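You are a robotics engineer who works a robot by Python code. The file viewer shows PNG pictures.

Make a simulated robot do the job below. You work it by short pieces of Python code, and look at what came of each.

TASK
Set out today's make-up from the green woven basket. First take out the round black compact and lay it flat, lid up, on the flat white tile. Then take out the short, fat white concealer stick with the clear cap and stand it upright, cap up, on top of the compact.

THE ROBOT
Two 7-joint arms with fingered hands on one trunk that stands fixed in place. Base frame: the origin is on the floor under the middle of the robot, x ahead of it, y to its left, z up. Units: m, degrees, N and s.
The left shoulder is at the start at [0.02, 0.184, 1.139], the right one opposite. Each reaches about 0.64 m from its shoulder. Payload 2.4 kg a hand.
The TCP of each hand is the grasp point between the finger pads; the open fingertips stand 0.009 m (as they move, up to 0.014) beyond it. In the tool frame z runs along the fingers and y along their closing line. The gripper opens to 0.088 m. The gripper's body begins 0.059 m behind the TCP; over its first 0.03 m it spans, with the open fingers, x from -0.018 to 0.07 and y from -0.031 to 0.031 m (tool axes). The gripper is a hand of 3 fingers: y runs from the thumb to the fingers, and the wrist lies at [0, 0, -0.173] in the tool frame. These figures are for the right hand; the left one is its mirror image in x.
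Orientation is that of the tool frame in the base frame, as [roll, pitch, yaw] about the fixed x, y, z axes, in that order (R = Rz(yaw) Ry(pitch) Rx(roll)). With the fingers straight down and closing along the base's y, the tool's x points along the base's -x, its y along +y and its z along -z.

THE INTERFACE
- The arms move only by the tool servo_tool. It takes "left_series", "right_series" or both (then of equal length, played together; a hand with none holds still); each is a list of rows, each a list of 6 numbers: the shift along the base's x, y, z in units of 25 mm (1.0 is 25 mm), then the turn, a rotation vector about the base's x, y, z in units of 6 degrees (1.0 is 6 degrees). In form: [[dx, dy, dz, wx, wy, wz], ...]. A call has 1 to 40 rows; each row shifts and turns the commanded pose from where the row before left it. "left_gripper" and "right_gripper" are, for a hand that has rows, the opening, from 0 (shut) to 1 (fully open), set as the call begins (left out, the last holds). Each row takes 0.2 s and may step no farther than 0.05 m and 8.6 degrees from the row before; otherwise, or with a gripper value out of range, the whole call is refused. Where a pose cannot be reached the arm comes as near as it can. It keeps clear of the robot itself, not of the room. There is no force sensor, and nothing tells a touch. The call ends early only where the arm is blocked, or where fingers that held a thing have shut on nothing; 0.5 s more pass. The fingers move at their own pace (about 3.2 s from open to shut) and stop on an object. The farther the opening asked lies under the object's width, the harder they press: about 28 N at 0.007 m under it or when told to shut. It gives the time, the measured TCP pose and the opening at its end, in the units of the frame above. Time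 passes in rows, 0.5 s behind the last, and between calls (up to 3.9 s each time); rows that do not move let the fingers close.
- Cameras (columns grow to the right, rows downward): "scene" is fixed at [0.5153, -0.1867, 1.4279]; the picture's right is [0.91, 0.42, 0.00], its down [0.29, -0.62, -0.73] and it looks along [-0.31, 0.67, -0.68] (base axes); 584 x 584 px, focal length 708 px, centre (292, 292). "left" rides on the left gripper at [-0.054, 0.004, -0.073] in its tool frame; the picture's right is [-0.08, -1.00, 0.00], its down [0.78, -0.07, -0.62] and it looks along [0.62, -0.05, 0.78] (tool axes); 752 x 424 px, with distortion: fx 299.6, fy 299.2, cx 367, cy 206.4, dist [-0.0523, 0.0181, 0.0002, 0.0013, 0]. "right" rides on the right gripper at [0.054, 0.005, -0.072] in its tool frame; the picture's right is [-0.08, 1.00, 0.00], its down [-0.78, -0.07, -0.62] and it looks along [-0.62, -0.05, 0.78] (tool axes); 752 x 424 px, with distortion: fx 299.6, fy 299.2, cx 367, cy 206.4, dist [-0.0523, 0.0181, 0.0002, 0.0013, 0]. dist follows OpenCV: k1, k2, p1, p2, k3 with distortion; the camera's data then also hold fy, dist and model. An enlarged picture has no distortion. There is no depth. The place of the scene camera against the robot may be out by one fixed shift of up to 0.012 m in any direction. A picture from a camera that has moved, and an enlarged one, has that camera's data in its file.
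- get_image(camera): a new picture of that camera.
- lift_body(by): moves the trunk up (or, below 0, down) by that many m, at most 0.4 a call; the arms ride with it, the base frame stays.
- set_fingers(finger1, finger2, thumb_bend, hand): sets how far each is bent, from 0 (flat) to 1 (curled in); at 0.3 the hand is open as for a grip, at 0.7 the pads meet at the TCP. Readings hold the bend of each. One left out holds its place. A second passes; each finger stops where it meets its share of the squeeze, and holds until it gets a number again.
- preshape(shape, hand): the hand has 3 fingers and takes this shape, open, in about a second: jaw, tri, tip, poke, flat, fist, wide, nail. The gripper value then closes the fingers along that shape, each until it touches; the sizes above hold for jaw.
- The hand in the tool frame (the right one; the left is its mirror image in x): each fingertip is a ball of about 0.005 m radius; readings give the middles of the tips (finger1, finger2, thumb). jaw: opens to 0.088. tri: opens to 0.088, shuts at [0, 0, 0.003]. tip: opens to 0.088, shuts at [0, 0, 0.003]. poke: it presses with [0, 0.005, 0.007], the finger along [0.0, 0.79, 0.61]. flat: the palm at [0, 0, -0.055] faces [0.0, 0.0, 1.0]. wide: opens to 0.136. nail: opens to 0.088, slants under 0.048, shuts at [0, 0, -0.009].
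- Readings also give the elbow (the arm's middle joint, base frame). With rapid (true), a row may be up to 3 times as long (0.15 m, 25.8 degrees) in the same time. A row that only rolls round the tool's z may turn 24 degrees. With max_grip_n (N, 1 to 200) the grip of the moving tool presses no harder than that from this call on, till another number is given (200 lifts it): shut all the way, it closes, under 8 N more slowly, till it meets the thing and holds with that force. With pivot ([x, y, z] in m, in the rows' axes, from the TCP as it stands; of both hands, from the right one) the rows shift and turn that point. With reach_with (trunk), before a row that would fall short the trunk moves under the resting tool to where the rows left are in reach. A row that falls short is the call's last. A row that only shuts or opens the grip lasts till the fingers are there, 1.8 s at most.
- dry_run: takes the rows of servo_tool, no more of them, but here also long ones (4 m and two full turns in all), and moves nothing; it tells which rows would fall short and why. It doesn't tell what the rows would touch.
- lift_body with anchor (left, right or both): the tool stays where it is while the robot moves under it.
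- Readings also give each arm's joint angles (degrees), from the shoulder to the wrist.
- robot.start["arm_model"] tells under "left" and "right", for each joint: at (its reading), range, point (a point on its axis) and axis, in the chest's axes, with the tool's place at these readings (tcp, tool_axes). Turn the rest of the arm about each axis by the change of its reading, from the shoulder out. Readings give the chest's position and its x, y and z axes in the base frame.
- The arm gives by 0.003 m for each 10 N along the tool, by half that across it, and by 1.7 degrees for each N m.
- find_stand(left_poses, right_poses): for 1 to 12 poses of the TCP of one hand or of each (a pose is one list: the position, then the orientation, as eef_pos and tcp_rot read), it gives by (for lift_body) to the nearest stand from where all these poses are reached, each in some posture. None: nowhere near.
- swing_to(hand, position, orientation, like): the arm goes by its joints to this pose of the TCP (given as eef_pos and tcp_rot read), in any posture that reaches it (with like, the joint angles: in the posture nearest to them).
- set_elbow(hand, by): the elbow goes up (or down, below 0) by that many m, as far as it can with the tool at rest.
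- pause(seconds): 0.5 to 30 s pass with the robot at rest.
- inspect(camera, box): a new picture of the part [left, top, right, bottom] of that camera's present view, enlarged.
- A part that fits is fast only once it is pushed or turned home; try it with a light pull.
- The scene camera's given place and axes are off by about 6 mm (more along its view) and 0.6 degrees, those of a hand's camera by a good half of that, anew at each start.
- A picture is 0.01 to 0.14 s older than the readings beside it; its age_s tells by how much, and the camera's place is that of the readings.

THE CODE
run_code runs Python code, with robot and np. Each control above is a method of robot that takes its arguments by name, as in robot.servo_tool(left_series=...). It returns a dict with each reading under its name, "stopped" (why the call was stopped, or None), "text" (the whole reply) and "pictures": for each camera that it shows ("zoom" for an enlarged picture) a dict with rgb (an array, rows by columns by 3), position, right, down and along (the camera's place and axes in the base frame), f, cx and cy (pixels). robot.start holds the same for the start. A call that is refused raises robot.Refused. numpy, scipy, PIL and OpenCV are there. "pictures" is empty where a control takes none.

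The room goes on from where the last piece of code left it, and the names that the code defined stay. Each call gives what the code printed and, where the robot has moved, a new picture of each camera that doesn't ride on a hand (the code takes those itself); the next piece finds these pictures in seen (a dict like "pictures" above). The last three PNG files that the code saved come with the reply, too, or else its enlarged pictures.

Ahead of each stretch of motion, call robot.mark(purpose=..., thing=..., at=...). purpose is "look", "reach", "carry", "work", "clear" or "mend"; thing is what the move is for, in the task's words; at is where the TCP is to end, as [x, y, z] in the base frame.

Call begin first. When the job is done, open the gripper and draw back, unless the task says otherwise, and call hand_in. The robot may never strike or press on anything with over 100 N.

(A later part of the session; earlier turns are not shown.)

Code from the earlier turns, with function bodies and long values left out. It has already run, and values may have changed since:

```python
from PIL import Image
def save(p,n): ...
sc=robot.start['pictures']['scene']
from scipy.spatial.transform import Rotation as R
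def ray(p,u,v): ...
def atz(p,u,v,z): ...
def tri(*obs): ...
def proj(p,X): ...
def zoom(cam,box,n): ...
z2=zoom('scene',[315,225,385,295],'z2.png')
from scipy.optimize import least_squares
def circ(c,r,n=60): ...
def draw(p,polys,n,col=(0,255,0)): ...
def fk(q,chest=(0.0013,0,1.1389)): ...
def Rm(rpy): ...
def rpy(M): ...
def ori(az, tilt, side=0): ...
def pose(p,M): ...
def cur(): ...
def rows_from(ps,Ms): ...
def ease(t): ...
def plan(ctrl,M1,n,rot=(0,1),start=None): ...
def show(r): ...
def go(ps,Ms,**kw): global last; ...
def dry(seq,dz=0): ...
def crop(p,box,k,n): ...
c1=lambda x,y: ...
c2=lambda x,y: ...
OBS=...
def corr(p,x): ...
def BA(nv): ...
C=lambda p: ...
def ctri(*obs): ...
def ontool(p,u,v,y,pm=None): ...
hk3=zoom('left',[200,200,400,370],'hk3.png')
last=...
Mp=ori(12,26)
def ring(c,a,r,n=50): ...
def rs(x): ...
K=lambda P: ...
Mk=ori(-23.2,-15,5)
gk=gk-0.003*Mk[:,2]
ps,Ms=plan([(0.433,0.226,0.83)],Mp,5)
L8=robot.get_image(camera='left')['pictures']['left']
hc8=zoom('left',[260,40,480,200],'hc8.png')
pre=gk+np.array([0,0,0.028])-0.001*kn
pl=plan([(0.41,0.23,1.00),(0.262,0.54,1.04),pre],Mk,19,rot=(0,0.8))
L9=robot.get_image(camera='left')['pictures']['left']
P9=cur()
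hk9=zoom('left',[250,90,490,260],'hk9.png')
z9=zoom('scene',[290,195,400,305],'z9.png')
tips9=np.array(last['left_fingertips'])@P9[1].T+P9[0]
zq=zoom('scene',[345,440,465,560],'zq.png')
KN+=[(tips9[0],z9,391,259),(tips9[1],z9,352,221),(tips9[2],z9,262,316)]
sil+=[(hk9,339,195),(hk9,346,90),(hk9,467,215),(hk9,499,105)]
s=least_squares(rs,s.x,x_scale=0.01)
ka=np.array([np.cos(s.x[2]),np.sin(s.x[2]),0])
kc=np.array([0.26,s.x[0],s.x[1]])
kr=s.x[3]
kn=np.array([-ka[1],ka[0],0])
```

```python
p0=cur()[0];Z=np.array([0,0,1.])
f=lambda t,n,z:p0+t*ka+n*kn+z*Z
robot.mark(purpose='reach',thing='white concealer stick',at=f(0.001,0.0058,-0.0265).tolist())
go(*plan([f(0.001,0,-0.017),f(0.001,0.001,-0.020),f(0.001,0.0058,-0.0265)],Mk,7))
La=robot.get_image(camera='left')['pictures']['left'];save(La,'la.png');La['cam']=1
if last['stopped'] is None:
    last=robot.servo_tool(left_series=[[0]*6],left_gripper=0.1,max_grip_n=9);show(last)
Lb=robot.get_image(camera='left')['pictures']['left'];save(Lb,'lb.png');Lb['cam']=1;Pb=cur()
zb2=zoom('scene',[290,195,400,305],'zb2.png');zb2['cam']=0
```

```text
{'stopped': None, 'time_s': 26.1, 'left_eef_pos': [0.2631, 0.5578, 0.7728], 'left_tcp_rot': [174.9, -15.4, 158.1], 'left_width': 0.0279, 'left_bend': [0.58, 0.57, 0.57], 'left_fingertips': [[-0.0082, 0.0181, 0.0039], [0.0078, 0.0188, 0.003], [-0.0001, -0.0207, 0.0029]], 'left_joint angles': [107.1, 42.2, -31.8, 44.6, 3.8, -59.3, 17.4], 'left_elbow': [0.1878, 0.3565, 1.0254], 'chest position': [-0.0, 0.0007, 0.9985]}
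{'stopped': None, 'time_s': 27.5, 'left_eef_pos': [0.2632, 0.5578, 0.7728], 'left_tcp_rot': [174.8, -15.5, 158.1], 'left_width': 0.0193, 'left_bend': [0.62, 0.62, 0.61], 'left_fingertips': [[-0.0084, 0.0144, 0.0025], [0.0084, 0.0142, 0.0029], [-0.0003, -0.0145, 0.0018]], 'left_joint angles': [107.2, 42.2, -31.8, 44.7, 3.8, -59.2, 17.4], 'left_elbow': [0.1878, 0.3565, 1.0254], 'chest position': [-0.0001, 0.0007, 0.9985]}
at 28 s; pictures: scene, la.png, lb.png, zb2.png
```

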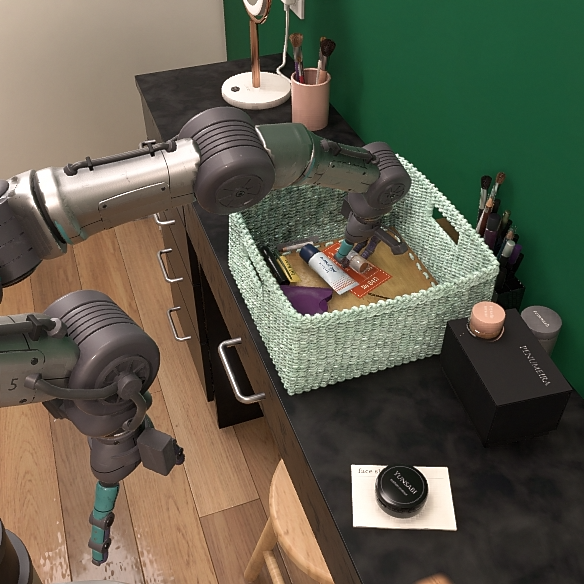

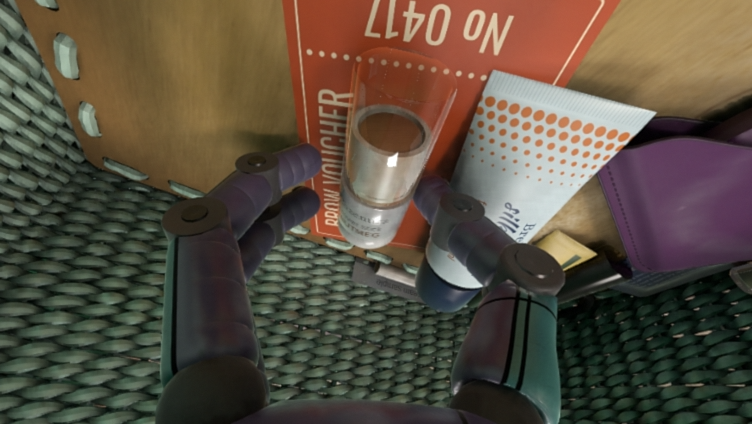

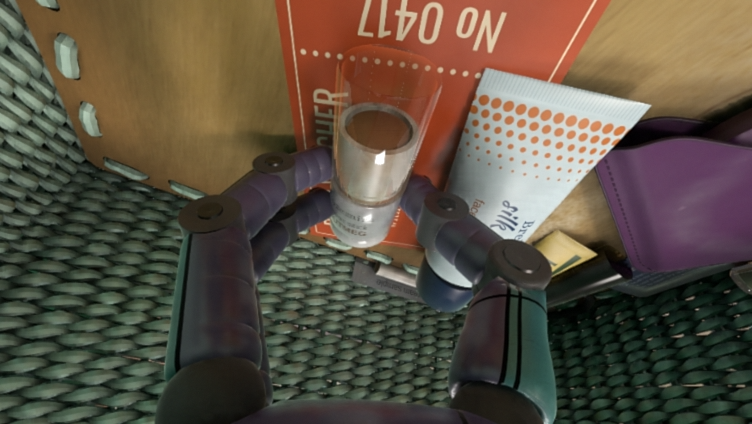

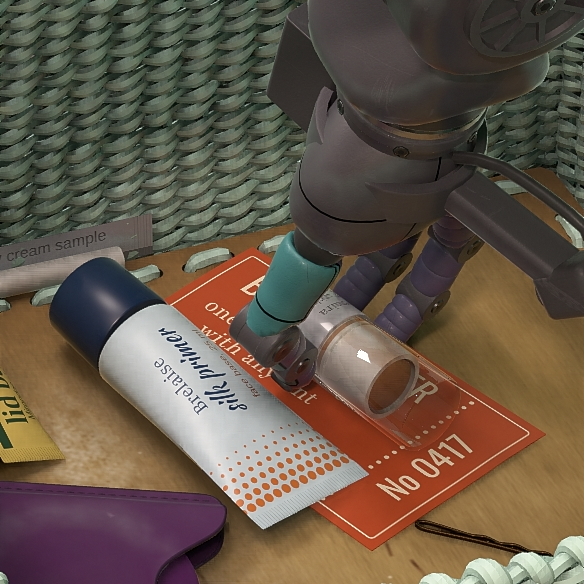

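```python
OBS['cc2']=[(zq,280,219),(hc8,333,282)];OBS['Y2']=[(zq,246,166),(hc8,271,332)];OBS['I2']=[(zq,349,252),(hc8,368,200)]
import io,contextlib
with contextlib.redirect_stdout(io.StringIO()): cx,X=BA(8)
print({k:X[k] for k in('cc2','Y2','I2','tA','cc','vc')})
cc=X['cc2']
robot.mark(purpose='carry',thing='white concealer stick',at=[float(cc[0]),float(cc[1]),float(cc[2]+0.021)])
p0=cur()[0]
go(*plan([p0+[0,0,0.08],(0.275,0.545,0.90),(0.305,0.49,0.94)],ori(-15,0,2),11,rot=(0.3,1)))
Lc=robot.get_image(camera='left')['pictures']['left'];save(Lc,'lc.png');Lc['cam']=1;Pc=cur()
hkc=zoom('left',[290,30,480,260],'hkc.png');hkc['cam']=1
u,v=proj(C(sc),Pc[0])[0];zkc=zoom('scene',[int(u-45),int(v-50),int(u+55),int(v+50)],'zkc.png');zkc['cam']=0
```

```text
{'cc2': array([0.4454, 0.234 , 0.7747]), 'Y2': array([0.4342, 0.2422, 0.7765]), 'I2': array([0.4609, 0.2321, 0.7753]), 'tA': array([0.3863, 0.2378, 0.7528]), 'cc': array([0.3425, 0.5564, 0.7791]), 'vc': array([0.2941, 0.4936, 0.7589])}
{'stopped': None, 'time_s': 30.2, 'left_eef_pos': [0.3061, 0.4897, 0.9383], 'left_tcp_rot': [177.9, 0.1, 165.2], 'left_width': 0.0188, 'left_bend': [0.63, 0.62, 0.61], 'left_fingertips': [[-0.0084, 0.0144, 0.0025], [0.0084, 0.0142, 0.0029], [-0.0003, -0.0145, 0.0018]], 'left_joint angles': [141.6, 29.0, -41.5, 58.3, 6.7, -73.6, 24.9], 'left_elbow': [0.1614, 0.3154, 1.1414], 'chest position': [-0.0001, 0.0007, 0.9985]}
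at 30 s; pictures: scene, lc.png, hkc.png, zkc.png
```

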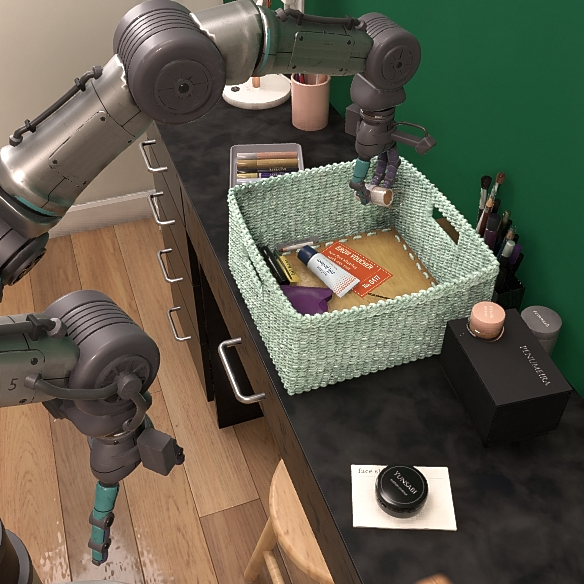

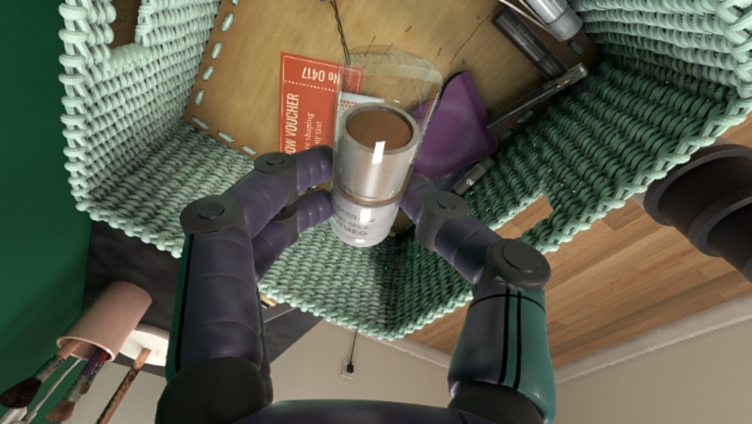

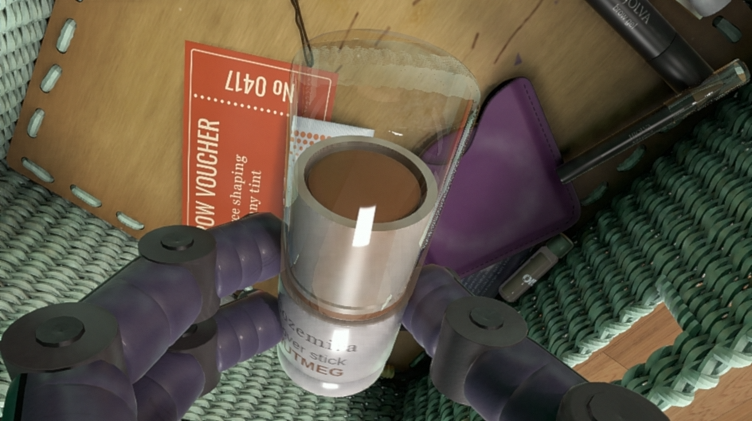

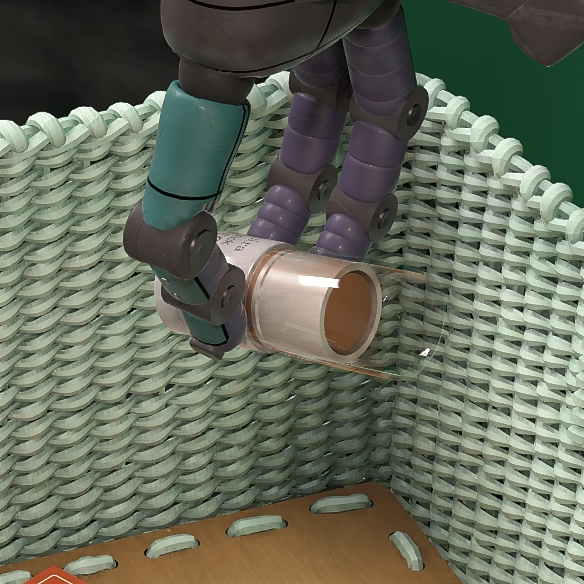

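```python
def fitcyl(sl,x0=(0,0.003,0,-0.27)):
    def rr(x):
        a=np.array([-1,x[2],x[3]]);a/=np.linalg.norm(a);c=np.array([0,x[0],x[1]]);r=[]
        for p,u,v,(p0,M0) in sl:
            o,d=ray(C(p),u,v);o=M0.T@(o-p0);d=M0.T@d;n=np.cross(a,d);n/=np.linalg.norm(n);r.append(abs((o-c)@n)-x[4])
        return np.array(r)
    s=least_squares(rr,list(x0)+[0.0107],x_scale=0.01);x=s.x;a=np.array([-1,x[2],x[3]]);a/=np.linalg.norm(a)
    print(x,np.degrees(np.arctan(x[2:4])),s.fun);return np.array([0,x[0],x[1]]),a
sl=[(hkc,*q,Pc) for q in[(278,358),(280,270),(291,80),(385,366),(417,272),(479,110)]]+[(zkc,*q,Pc) for q in[(230,234),(290,245),(420,273),(175,333),(260,351),(395,380)]]
tc,ta=fitcyl(sl)
print('axis at grasp',Pb[1]@ta, 'mouth',(Pc[1].T@(ctri((hkc,366,183),(zkc,351,312))[0]-Pc[0])-tc)@ta,K(X['mouth']))
def held(P,ts=(-0.0205,0.003,0.0365)): return [ring(P[0]+P[1]@(tc+t*ta),P[1]@ta,kr) for t in ts]
draw(C(zkc),held(Pc),'a.png');draw(C(hkc),held(Pc),'b.png')
```

```text
[-0.0007  0.0007 -0.045  -0.2683  0.0108] [ -2.5789 -15.0198] [-0.0004  0.0001 -0.0001 -0.0001 -0.0003  0.0002  0.0002  0.0003 -0.0001
  0.0002  0.0001 -0.    ]
axis at grasp [ 0.9008 -0.4341 -0.0132] mouth 0.023212477465465942 [ 0.0203 -0.0006  0.769 ]
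at 30 s; pictures: a.png, b.png
```

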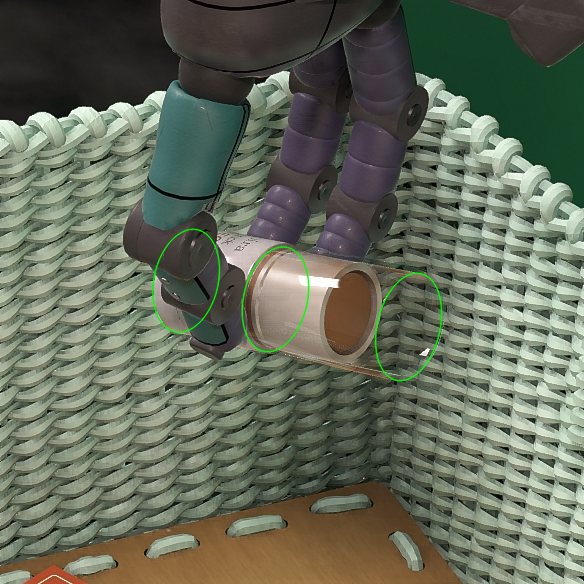

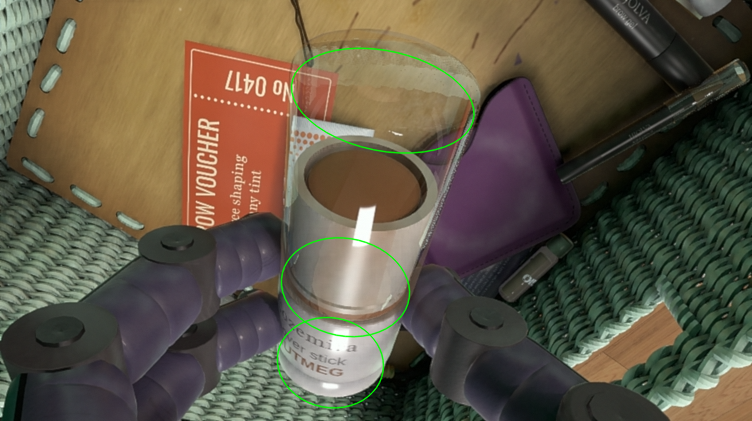

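```python
def upright(M):
    a=M@ta;w=np.cross(a,Z);return R.from_rotvec(w/np.linalg.norm(w)*np.arccos(a@Z)).as_matrix()@M
Mu=upright(ori(10,75));print(rpy(Mu))
fin=cc-Mu@(tc-0.019*ta);print(fin)
pl=plan([(0.36,0.39,0.99),(0.445,0.19,1.0),(fin[0],fin[1],0.90),fin+[0,0,0.015]],Mu,20,rot=(0,0.9))
for p,M in zip(*pl):print(p,p-0.173*M[:,2])
print(robot.dry_run(left_series=rows_from(*pl))['text'],np.abs(np.array(rows_from(*pl))).max(0))
```

```text
[-170.47102761102957, 74.77970179321086, -160.7990215770364]
[0.4447 0.2346 0.7938]
[0.3061 0.4897 0.9383] [0.3042 0.4836 1.1112]
[0.3074 0.4873 0.9395] [0.3035 0.4814 1.1124]
[0.3111 0.4802 0.9429] [0.3015 0.4749 1.1156]
[0.317  0.4689 0.9478] [0.2985 0.4642 1.1197]
[0.3248 0.4537 0.9534] [0.2946 0.4496 1.1237]
[0.3342 0.4349 0.9592] [0.2903 0.4312 1.1265]
[0.3449 0.4131 0.9646] [0.2858 0.4095 1.1271]
[0.3568 0.3887 0.9688] [0.2817 0.3847 1.1247]
[0.3695 0.3625 0.9715] [0.2785 0.3575 1.1185]
[0.383  0.3351 0.9717] [0.2767 0.3285 1.1081]
[0.3968 0.3074 0.9686] [0.2766 0.2987 1.0926]
[0.4106 0.2807 0.9606] [0.2782 0.2693 1.0713]
[0.4235 0.2574 0.9459] [0.281  0.2431 1.0429]
[0.4337 0.2412 0.924 ] [0.2832 0.2238 1.0075]
[0.4399 0.2338 0.8985] [0.2835 0.2133 0.9696]
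[0.4429 0.232  0.8739] [0.2825 0.2089 0.9343]
[0.4442 0.2326 0.8521] [0.2811 0.2074 0.9042]
[0.4446 0.2337 0.8341] [0.2801 0.2071 0.8808]
[0.4447 0.2344 0.8205] [0.2798 0.2073 0.8653]
[0.4447 0.2346 0.8119] [0.2798 0.2075 0.8567]
[0.4447 0.2346 0.8088] [0.2798 0.2075 0.8536]
every row is in reach
left fingertips at the last pose, as now bent (base frame): [[0.445, 0.25, 0.817], [0.441, 0.249, 0.802], [0.447, 0.221, 0.811]] [0.5537 1.1084 1.0203 0.0982 1.0401 0.2958]
at 30 s; pictures: scene
```

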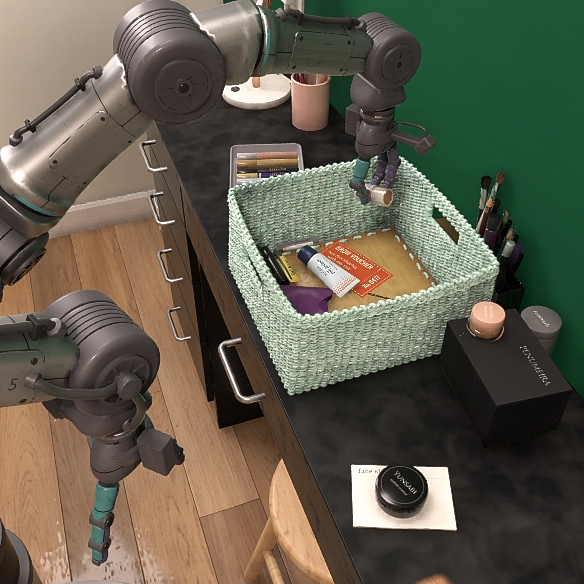

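```python
robot.mark(purpose='carry',thing='white concealer stick',at=fin.tolist())
go(*pl)
Ld=robot.get_image(camera='left')['pictures']['left'];Ld['cam']=1;Pd=cur()
hkd=zoom('left',[290,30,480,330],'hkd.png');hkd['cam']=1
u,v=proj(C(sc),Pd[0])[0];zkd=zoom('scene',[int(u-55),int(v-50),int(u+55),int(v+60)],'zkd.png');zkd['cam']=0
draw(C(Ld),held(Pd,(-0.019,0.003,0.038))+[circ(cc,0.0222)],'ld.png')
print(Pd[1]@ta)
```

```text
{'stopped': None, 'time_s': 34.5, 'left_eef_pos': [0.4444, 0.2354, 0.8106], 'left_tcp_rot': [-169.9, 74.8, -160.6], 'left_width': 0.0185, 'left_bend': [0.63, 0.62, 0.62], 'left_fingertips': [[-0.0084, 0.0144, 0.0025], [0.0084, 0.0142, 0.0029], [-0.0003, -0.0145, 0.0018]], 'left_joint angles': [110.0, 33.6, 21.5, 113.6, -5.4, 73.2, 59.8], 'left_elbow': [0.2194, 0.3094, 1.0443], 'chest position': [-0.0, 0.0006, 0.9986]}
[-0.0012  0.0024  1.    ]
at 35 s; pictures: scene, hkd.png, zkd.png, ld.png
```

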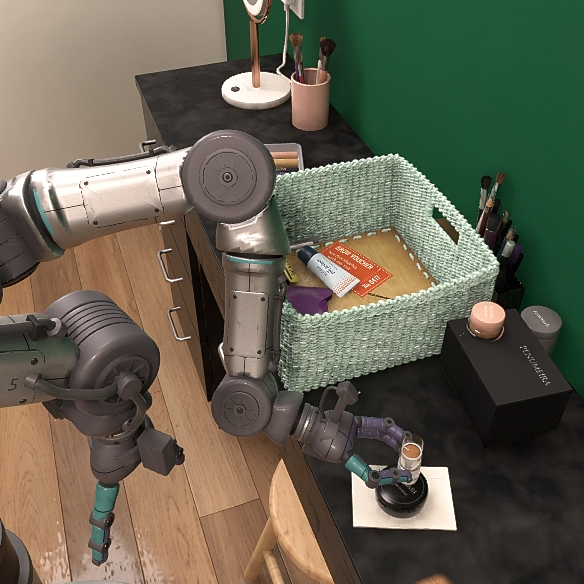

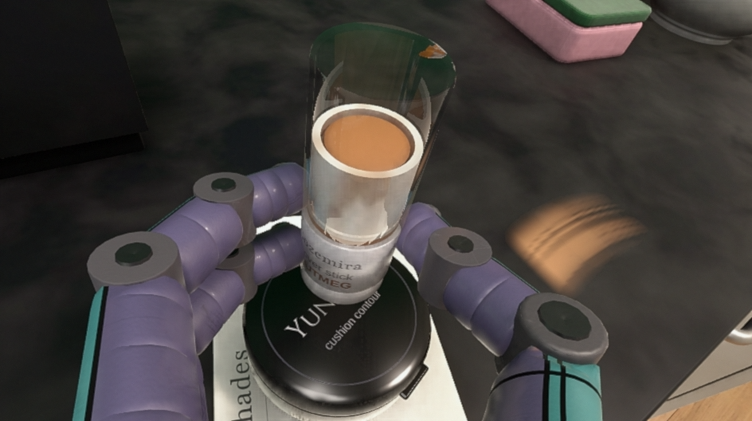

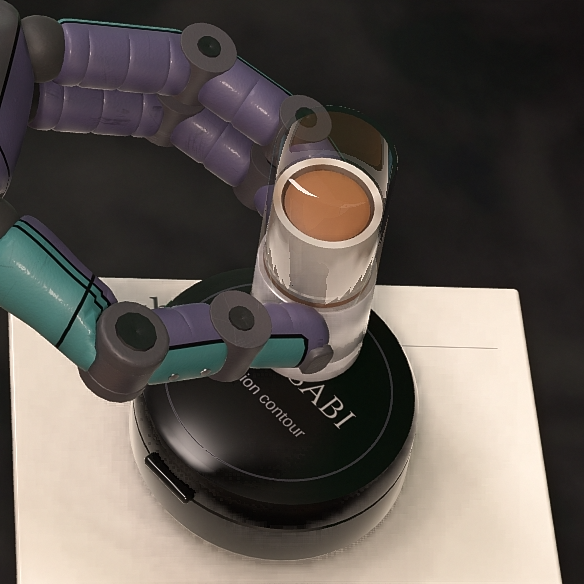

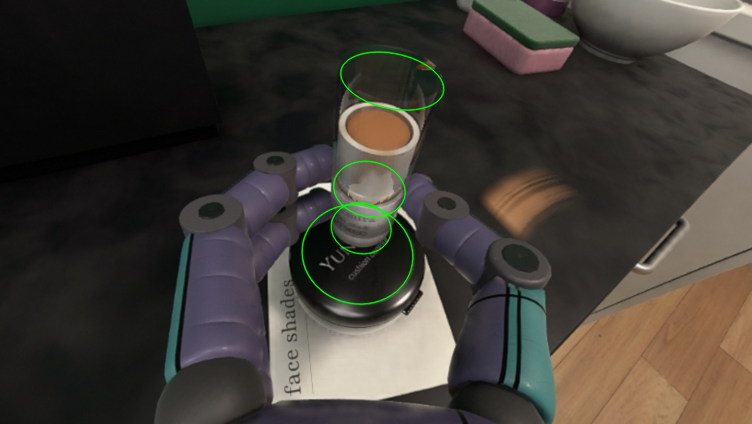

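```python
sl2=[(hkd,*q,Pd) for q in[(301,272),(302,215),(308,62)]+[(384,281),(406,215),(456,78)]]+[(zkd,*q,Pd) for q in[(252,290),(280,135),(363,345),(377,280),(398,155)]]
tc2,ta2=fitcyl(sl2);print(Pd[1]@ta2)
m=ctri((hkd,367,141),(zkd,328,202));Yd=ctri((hkd,305,334),(zkd,*proj(zkd,atz(zq,246,166,0.77))[0]))
print('mouth',m,'Y',Yd)
cen=ctri((hkd,338,312),(zq,280,219));print(cen)
a=Pd[1]@ta2;c=Pd[0]+Pd[1]@tc2;print('axis at TCP',c,'mouth t',(m[0]-c)@a)
rg=[ring(c+t*a,a,kr) for t in(-0.018,0.0045,0.039)]
draw(C(zkd),rg,'a.png');draw(C(hkd),rg+[circ(cc,0.0222)],'b.png')
```

```text
[-0.0007  0.0036 -0.0336 -0.276   0.0111] [ -1.9232 -15.4282] [-0.      0.0002  0.0001  0.0001 -0.0001  0.0002  0.0001 -0.0004 -0.
  0.0002 -0.0004]
[-0.0101  0.0121  0.9999]
mouth (array([0.4474, 0.2359, 0.8334]), [0.0003, 0.0003]) Y (array([0.4341, 0.2413, 0.7767]), [0.0006, 0.0006])
(array([0.4446, 0.2341, 0.7736]), [0.0006, 0.0006])
axis at TCP [0.448  0.2353 0.8097] mouth t 0.02372492264056685
at 35 s; pictures: a.png, b.png
```

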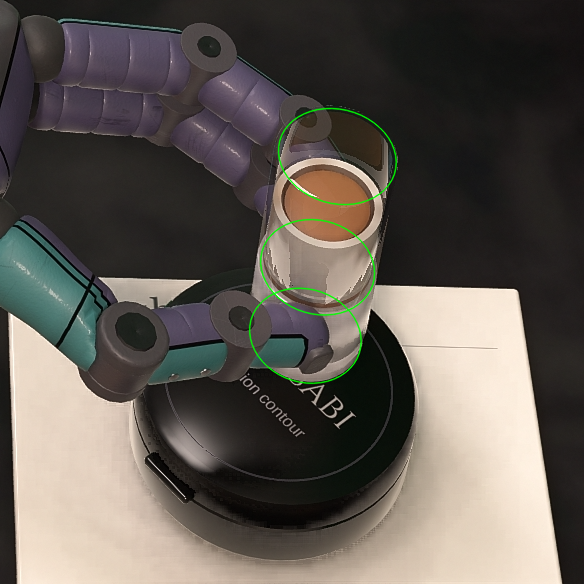

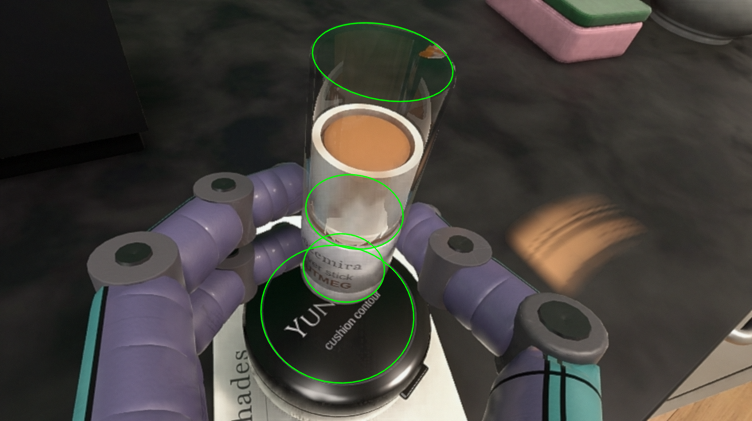

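```python
tg=Pd[0]+[-0.0028,-0.001,-0.0168]
robot.mark(purpose='carry',thing='white concealer stick',at=tg.tolist())
go(*plan([tg],R.from_rotvec([0.007,0.006,0]).as_matrix()@Pd[1],6))
Pe=cur()
hke=zoom('left',[290,30,480,330],'hke.png');hke['cam']=1
zke=zoom('scene',[int(u-55),int(v-50),int(u+55),int(v+60)],'zke.png');zke['cam']=0
rg=[circ(cc+[0,0,h],kr) for h in(0.0008,0.058)]
draw(C(zke),rg,'a.png')
```

```text
{'stopped': None, 'time_s': 36.1, 'left_eef_pos': [0.44, 0.2342, 0.7935], 'left_tcp_rot': [-171.9, 74.7, -162.5], 'left_width': 0.0185, 'left_bend': [0.63, 0.62, 0.62], 'left_fingertips': [[-0.0084, 0.0144, 0.0025], [0.0084, 0.0142, 0.0029], [-0.0003, -0.0145, 0.0018]], 'left_joint angles': [106.4, 32.8, 21.7, 111.9, -6.6, 74.8, 60.7], 'left_elbow': [0.226, 0.308, 1.0284], 'chest position': [-0.0002, 0.0005, 0.9986]}
at 36 s; pictures: scene, hke.png, zke.png, a.png
```

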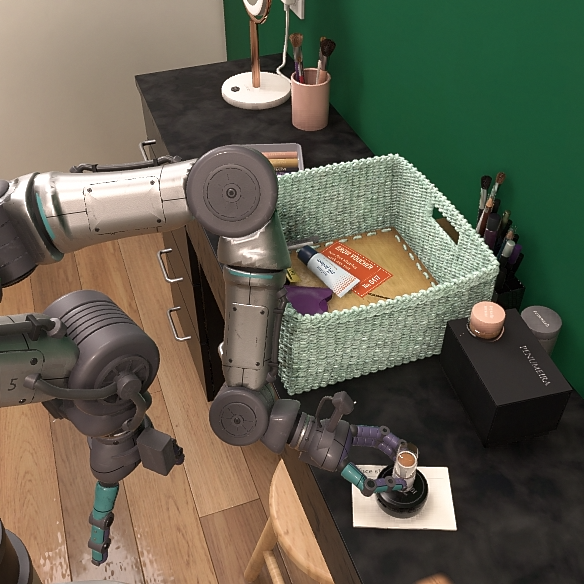

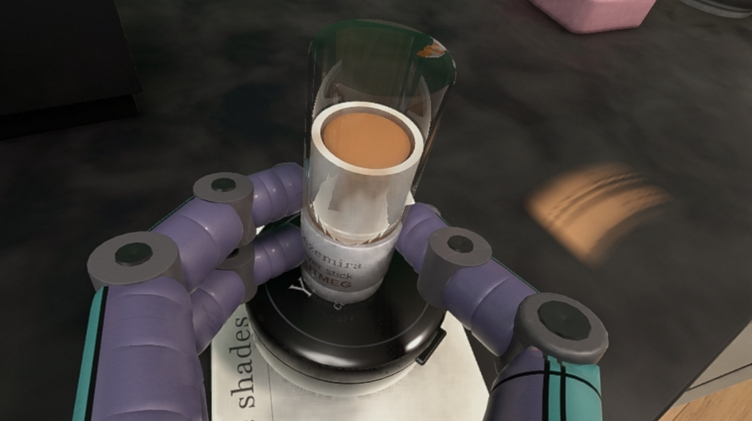

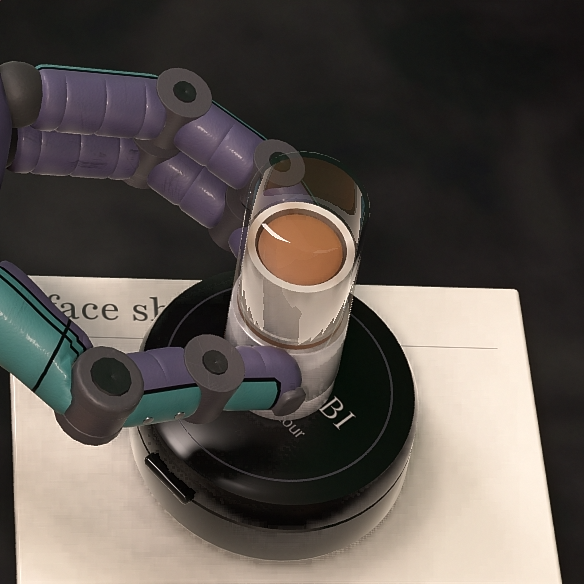

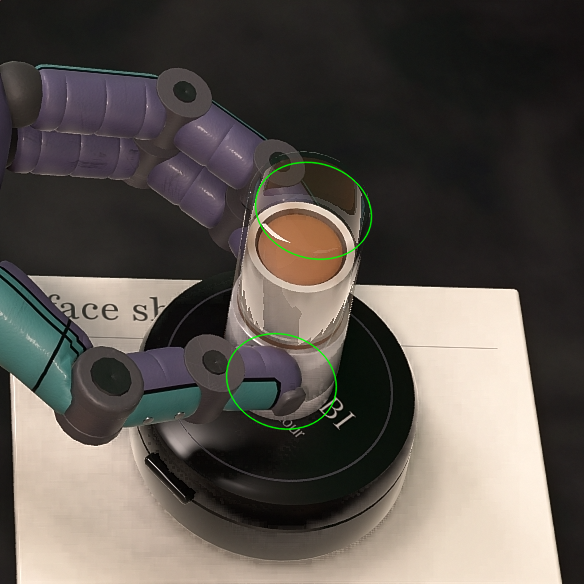

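```python
p0,M0=cur();bk=-M0[:,2];end=p0+0.06*bk+[0,0,0.075]
robot.mark(purpose='clear',thing='white concealer stick',at=end.tolist())
ps,Ms=plan([p0+0.045*bk+[0,0,0.01],end],M0,8)
go([ps[0]]*5+list(ps),[Ms[0]]*5+Ms,left_gripper=0.8)
Lf=robot.get_image(camera='left')['pictures']['left'];Lf['cam']=1;save(Lf,'lf.png')
zkf=zoom('scene',[340,425,470,555],'zkf.png');zkf['cam']=0
sf=robot.get_image(camera='scene')['pictures']['scene']
Image.fromarray(np.hstack([sc['rgb'][130:460,215:584],sf['rgb'][130:460,215:584]])).resize((1476,660),Image.BICUBIC).save('cmp.png')
```

```text
{'stopped': None, 'time_s': 40.7, 'left_eef_pos': [0.3836, 0.2253, 0.8849], 'left_tcp_rot': [-172.1, 74.5, -162.7], 'left_width': 0.0704, 'left_bend': [0.38, 0.38, 0.38], 'left_fingertips': [[-0.0078, 0.04, 0.0036], [0.0075, 0.0405, 0.004], [0.0005, -0.0408, 0.0026]], 'left_joint angles': [131.2, 40.2, 17.5, 139.3, 1.5, 80.3, 51.5], 'left_elbow': [0.1778, 0.3323, 1.1013], 'chest position': [-0.0001, 0.0006, 0.9986]}
at 41 s; pictures: scene, lf.png, zkf.png, cmp.png
```

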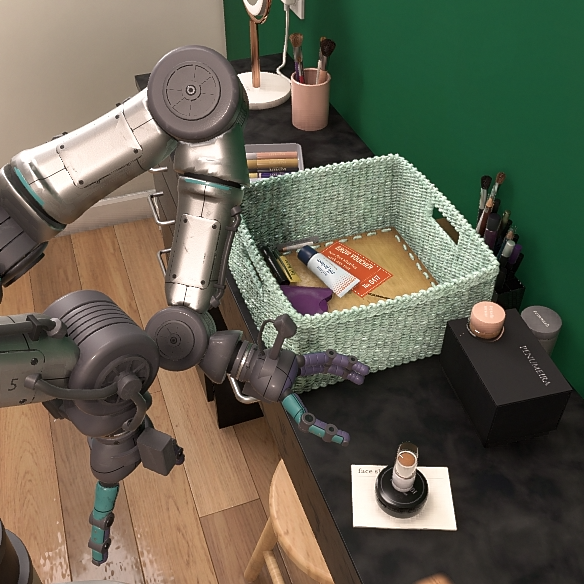

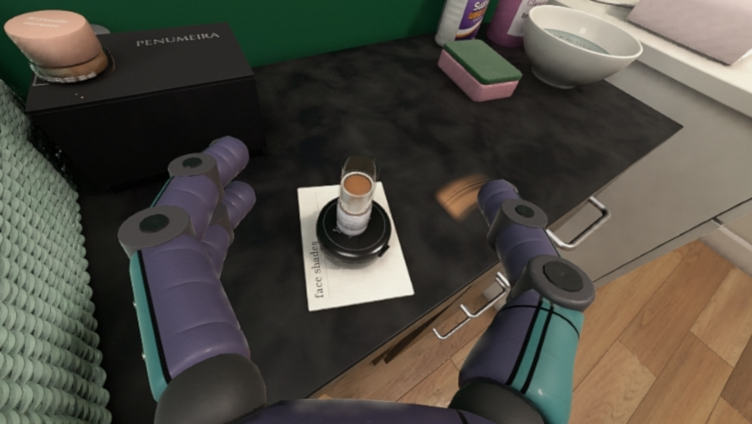

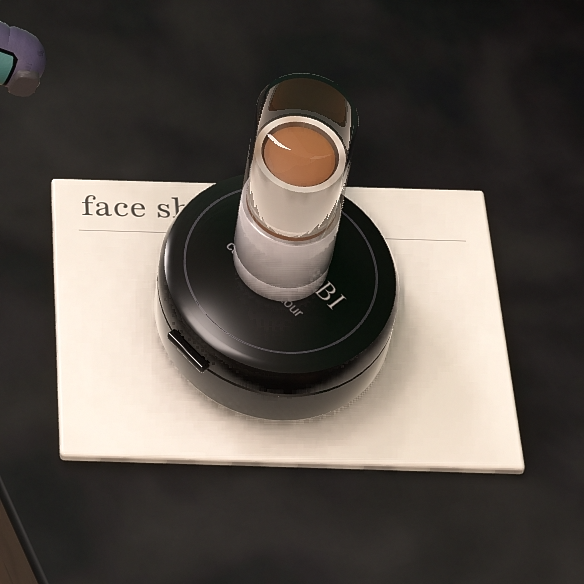

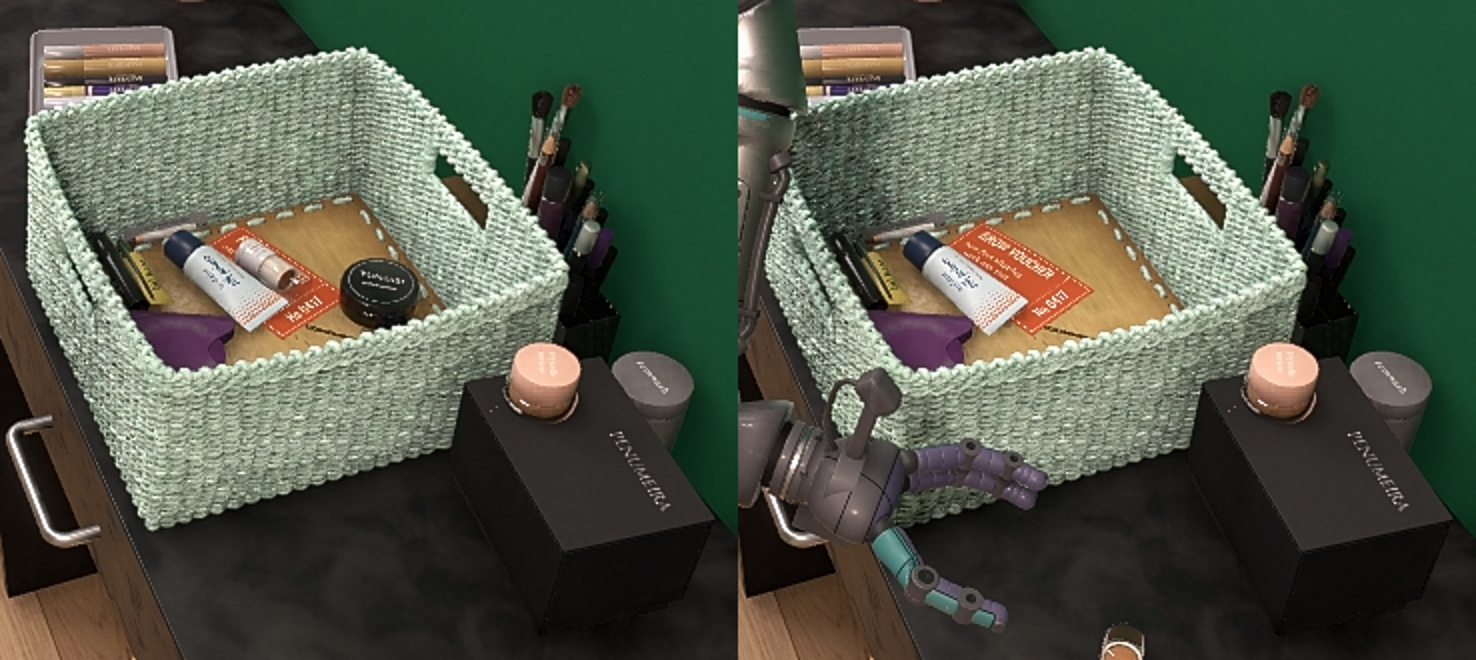

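Request:
hand_in()

```text
Handed in.
```

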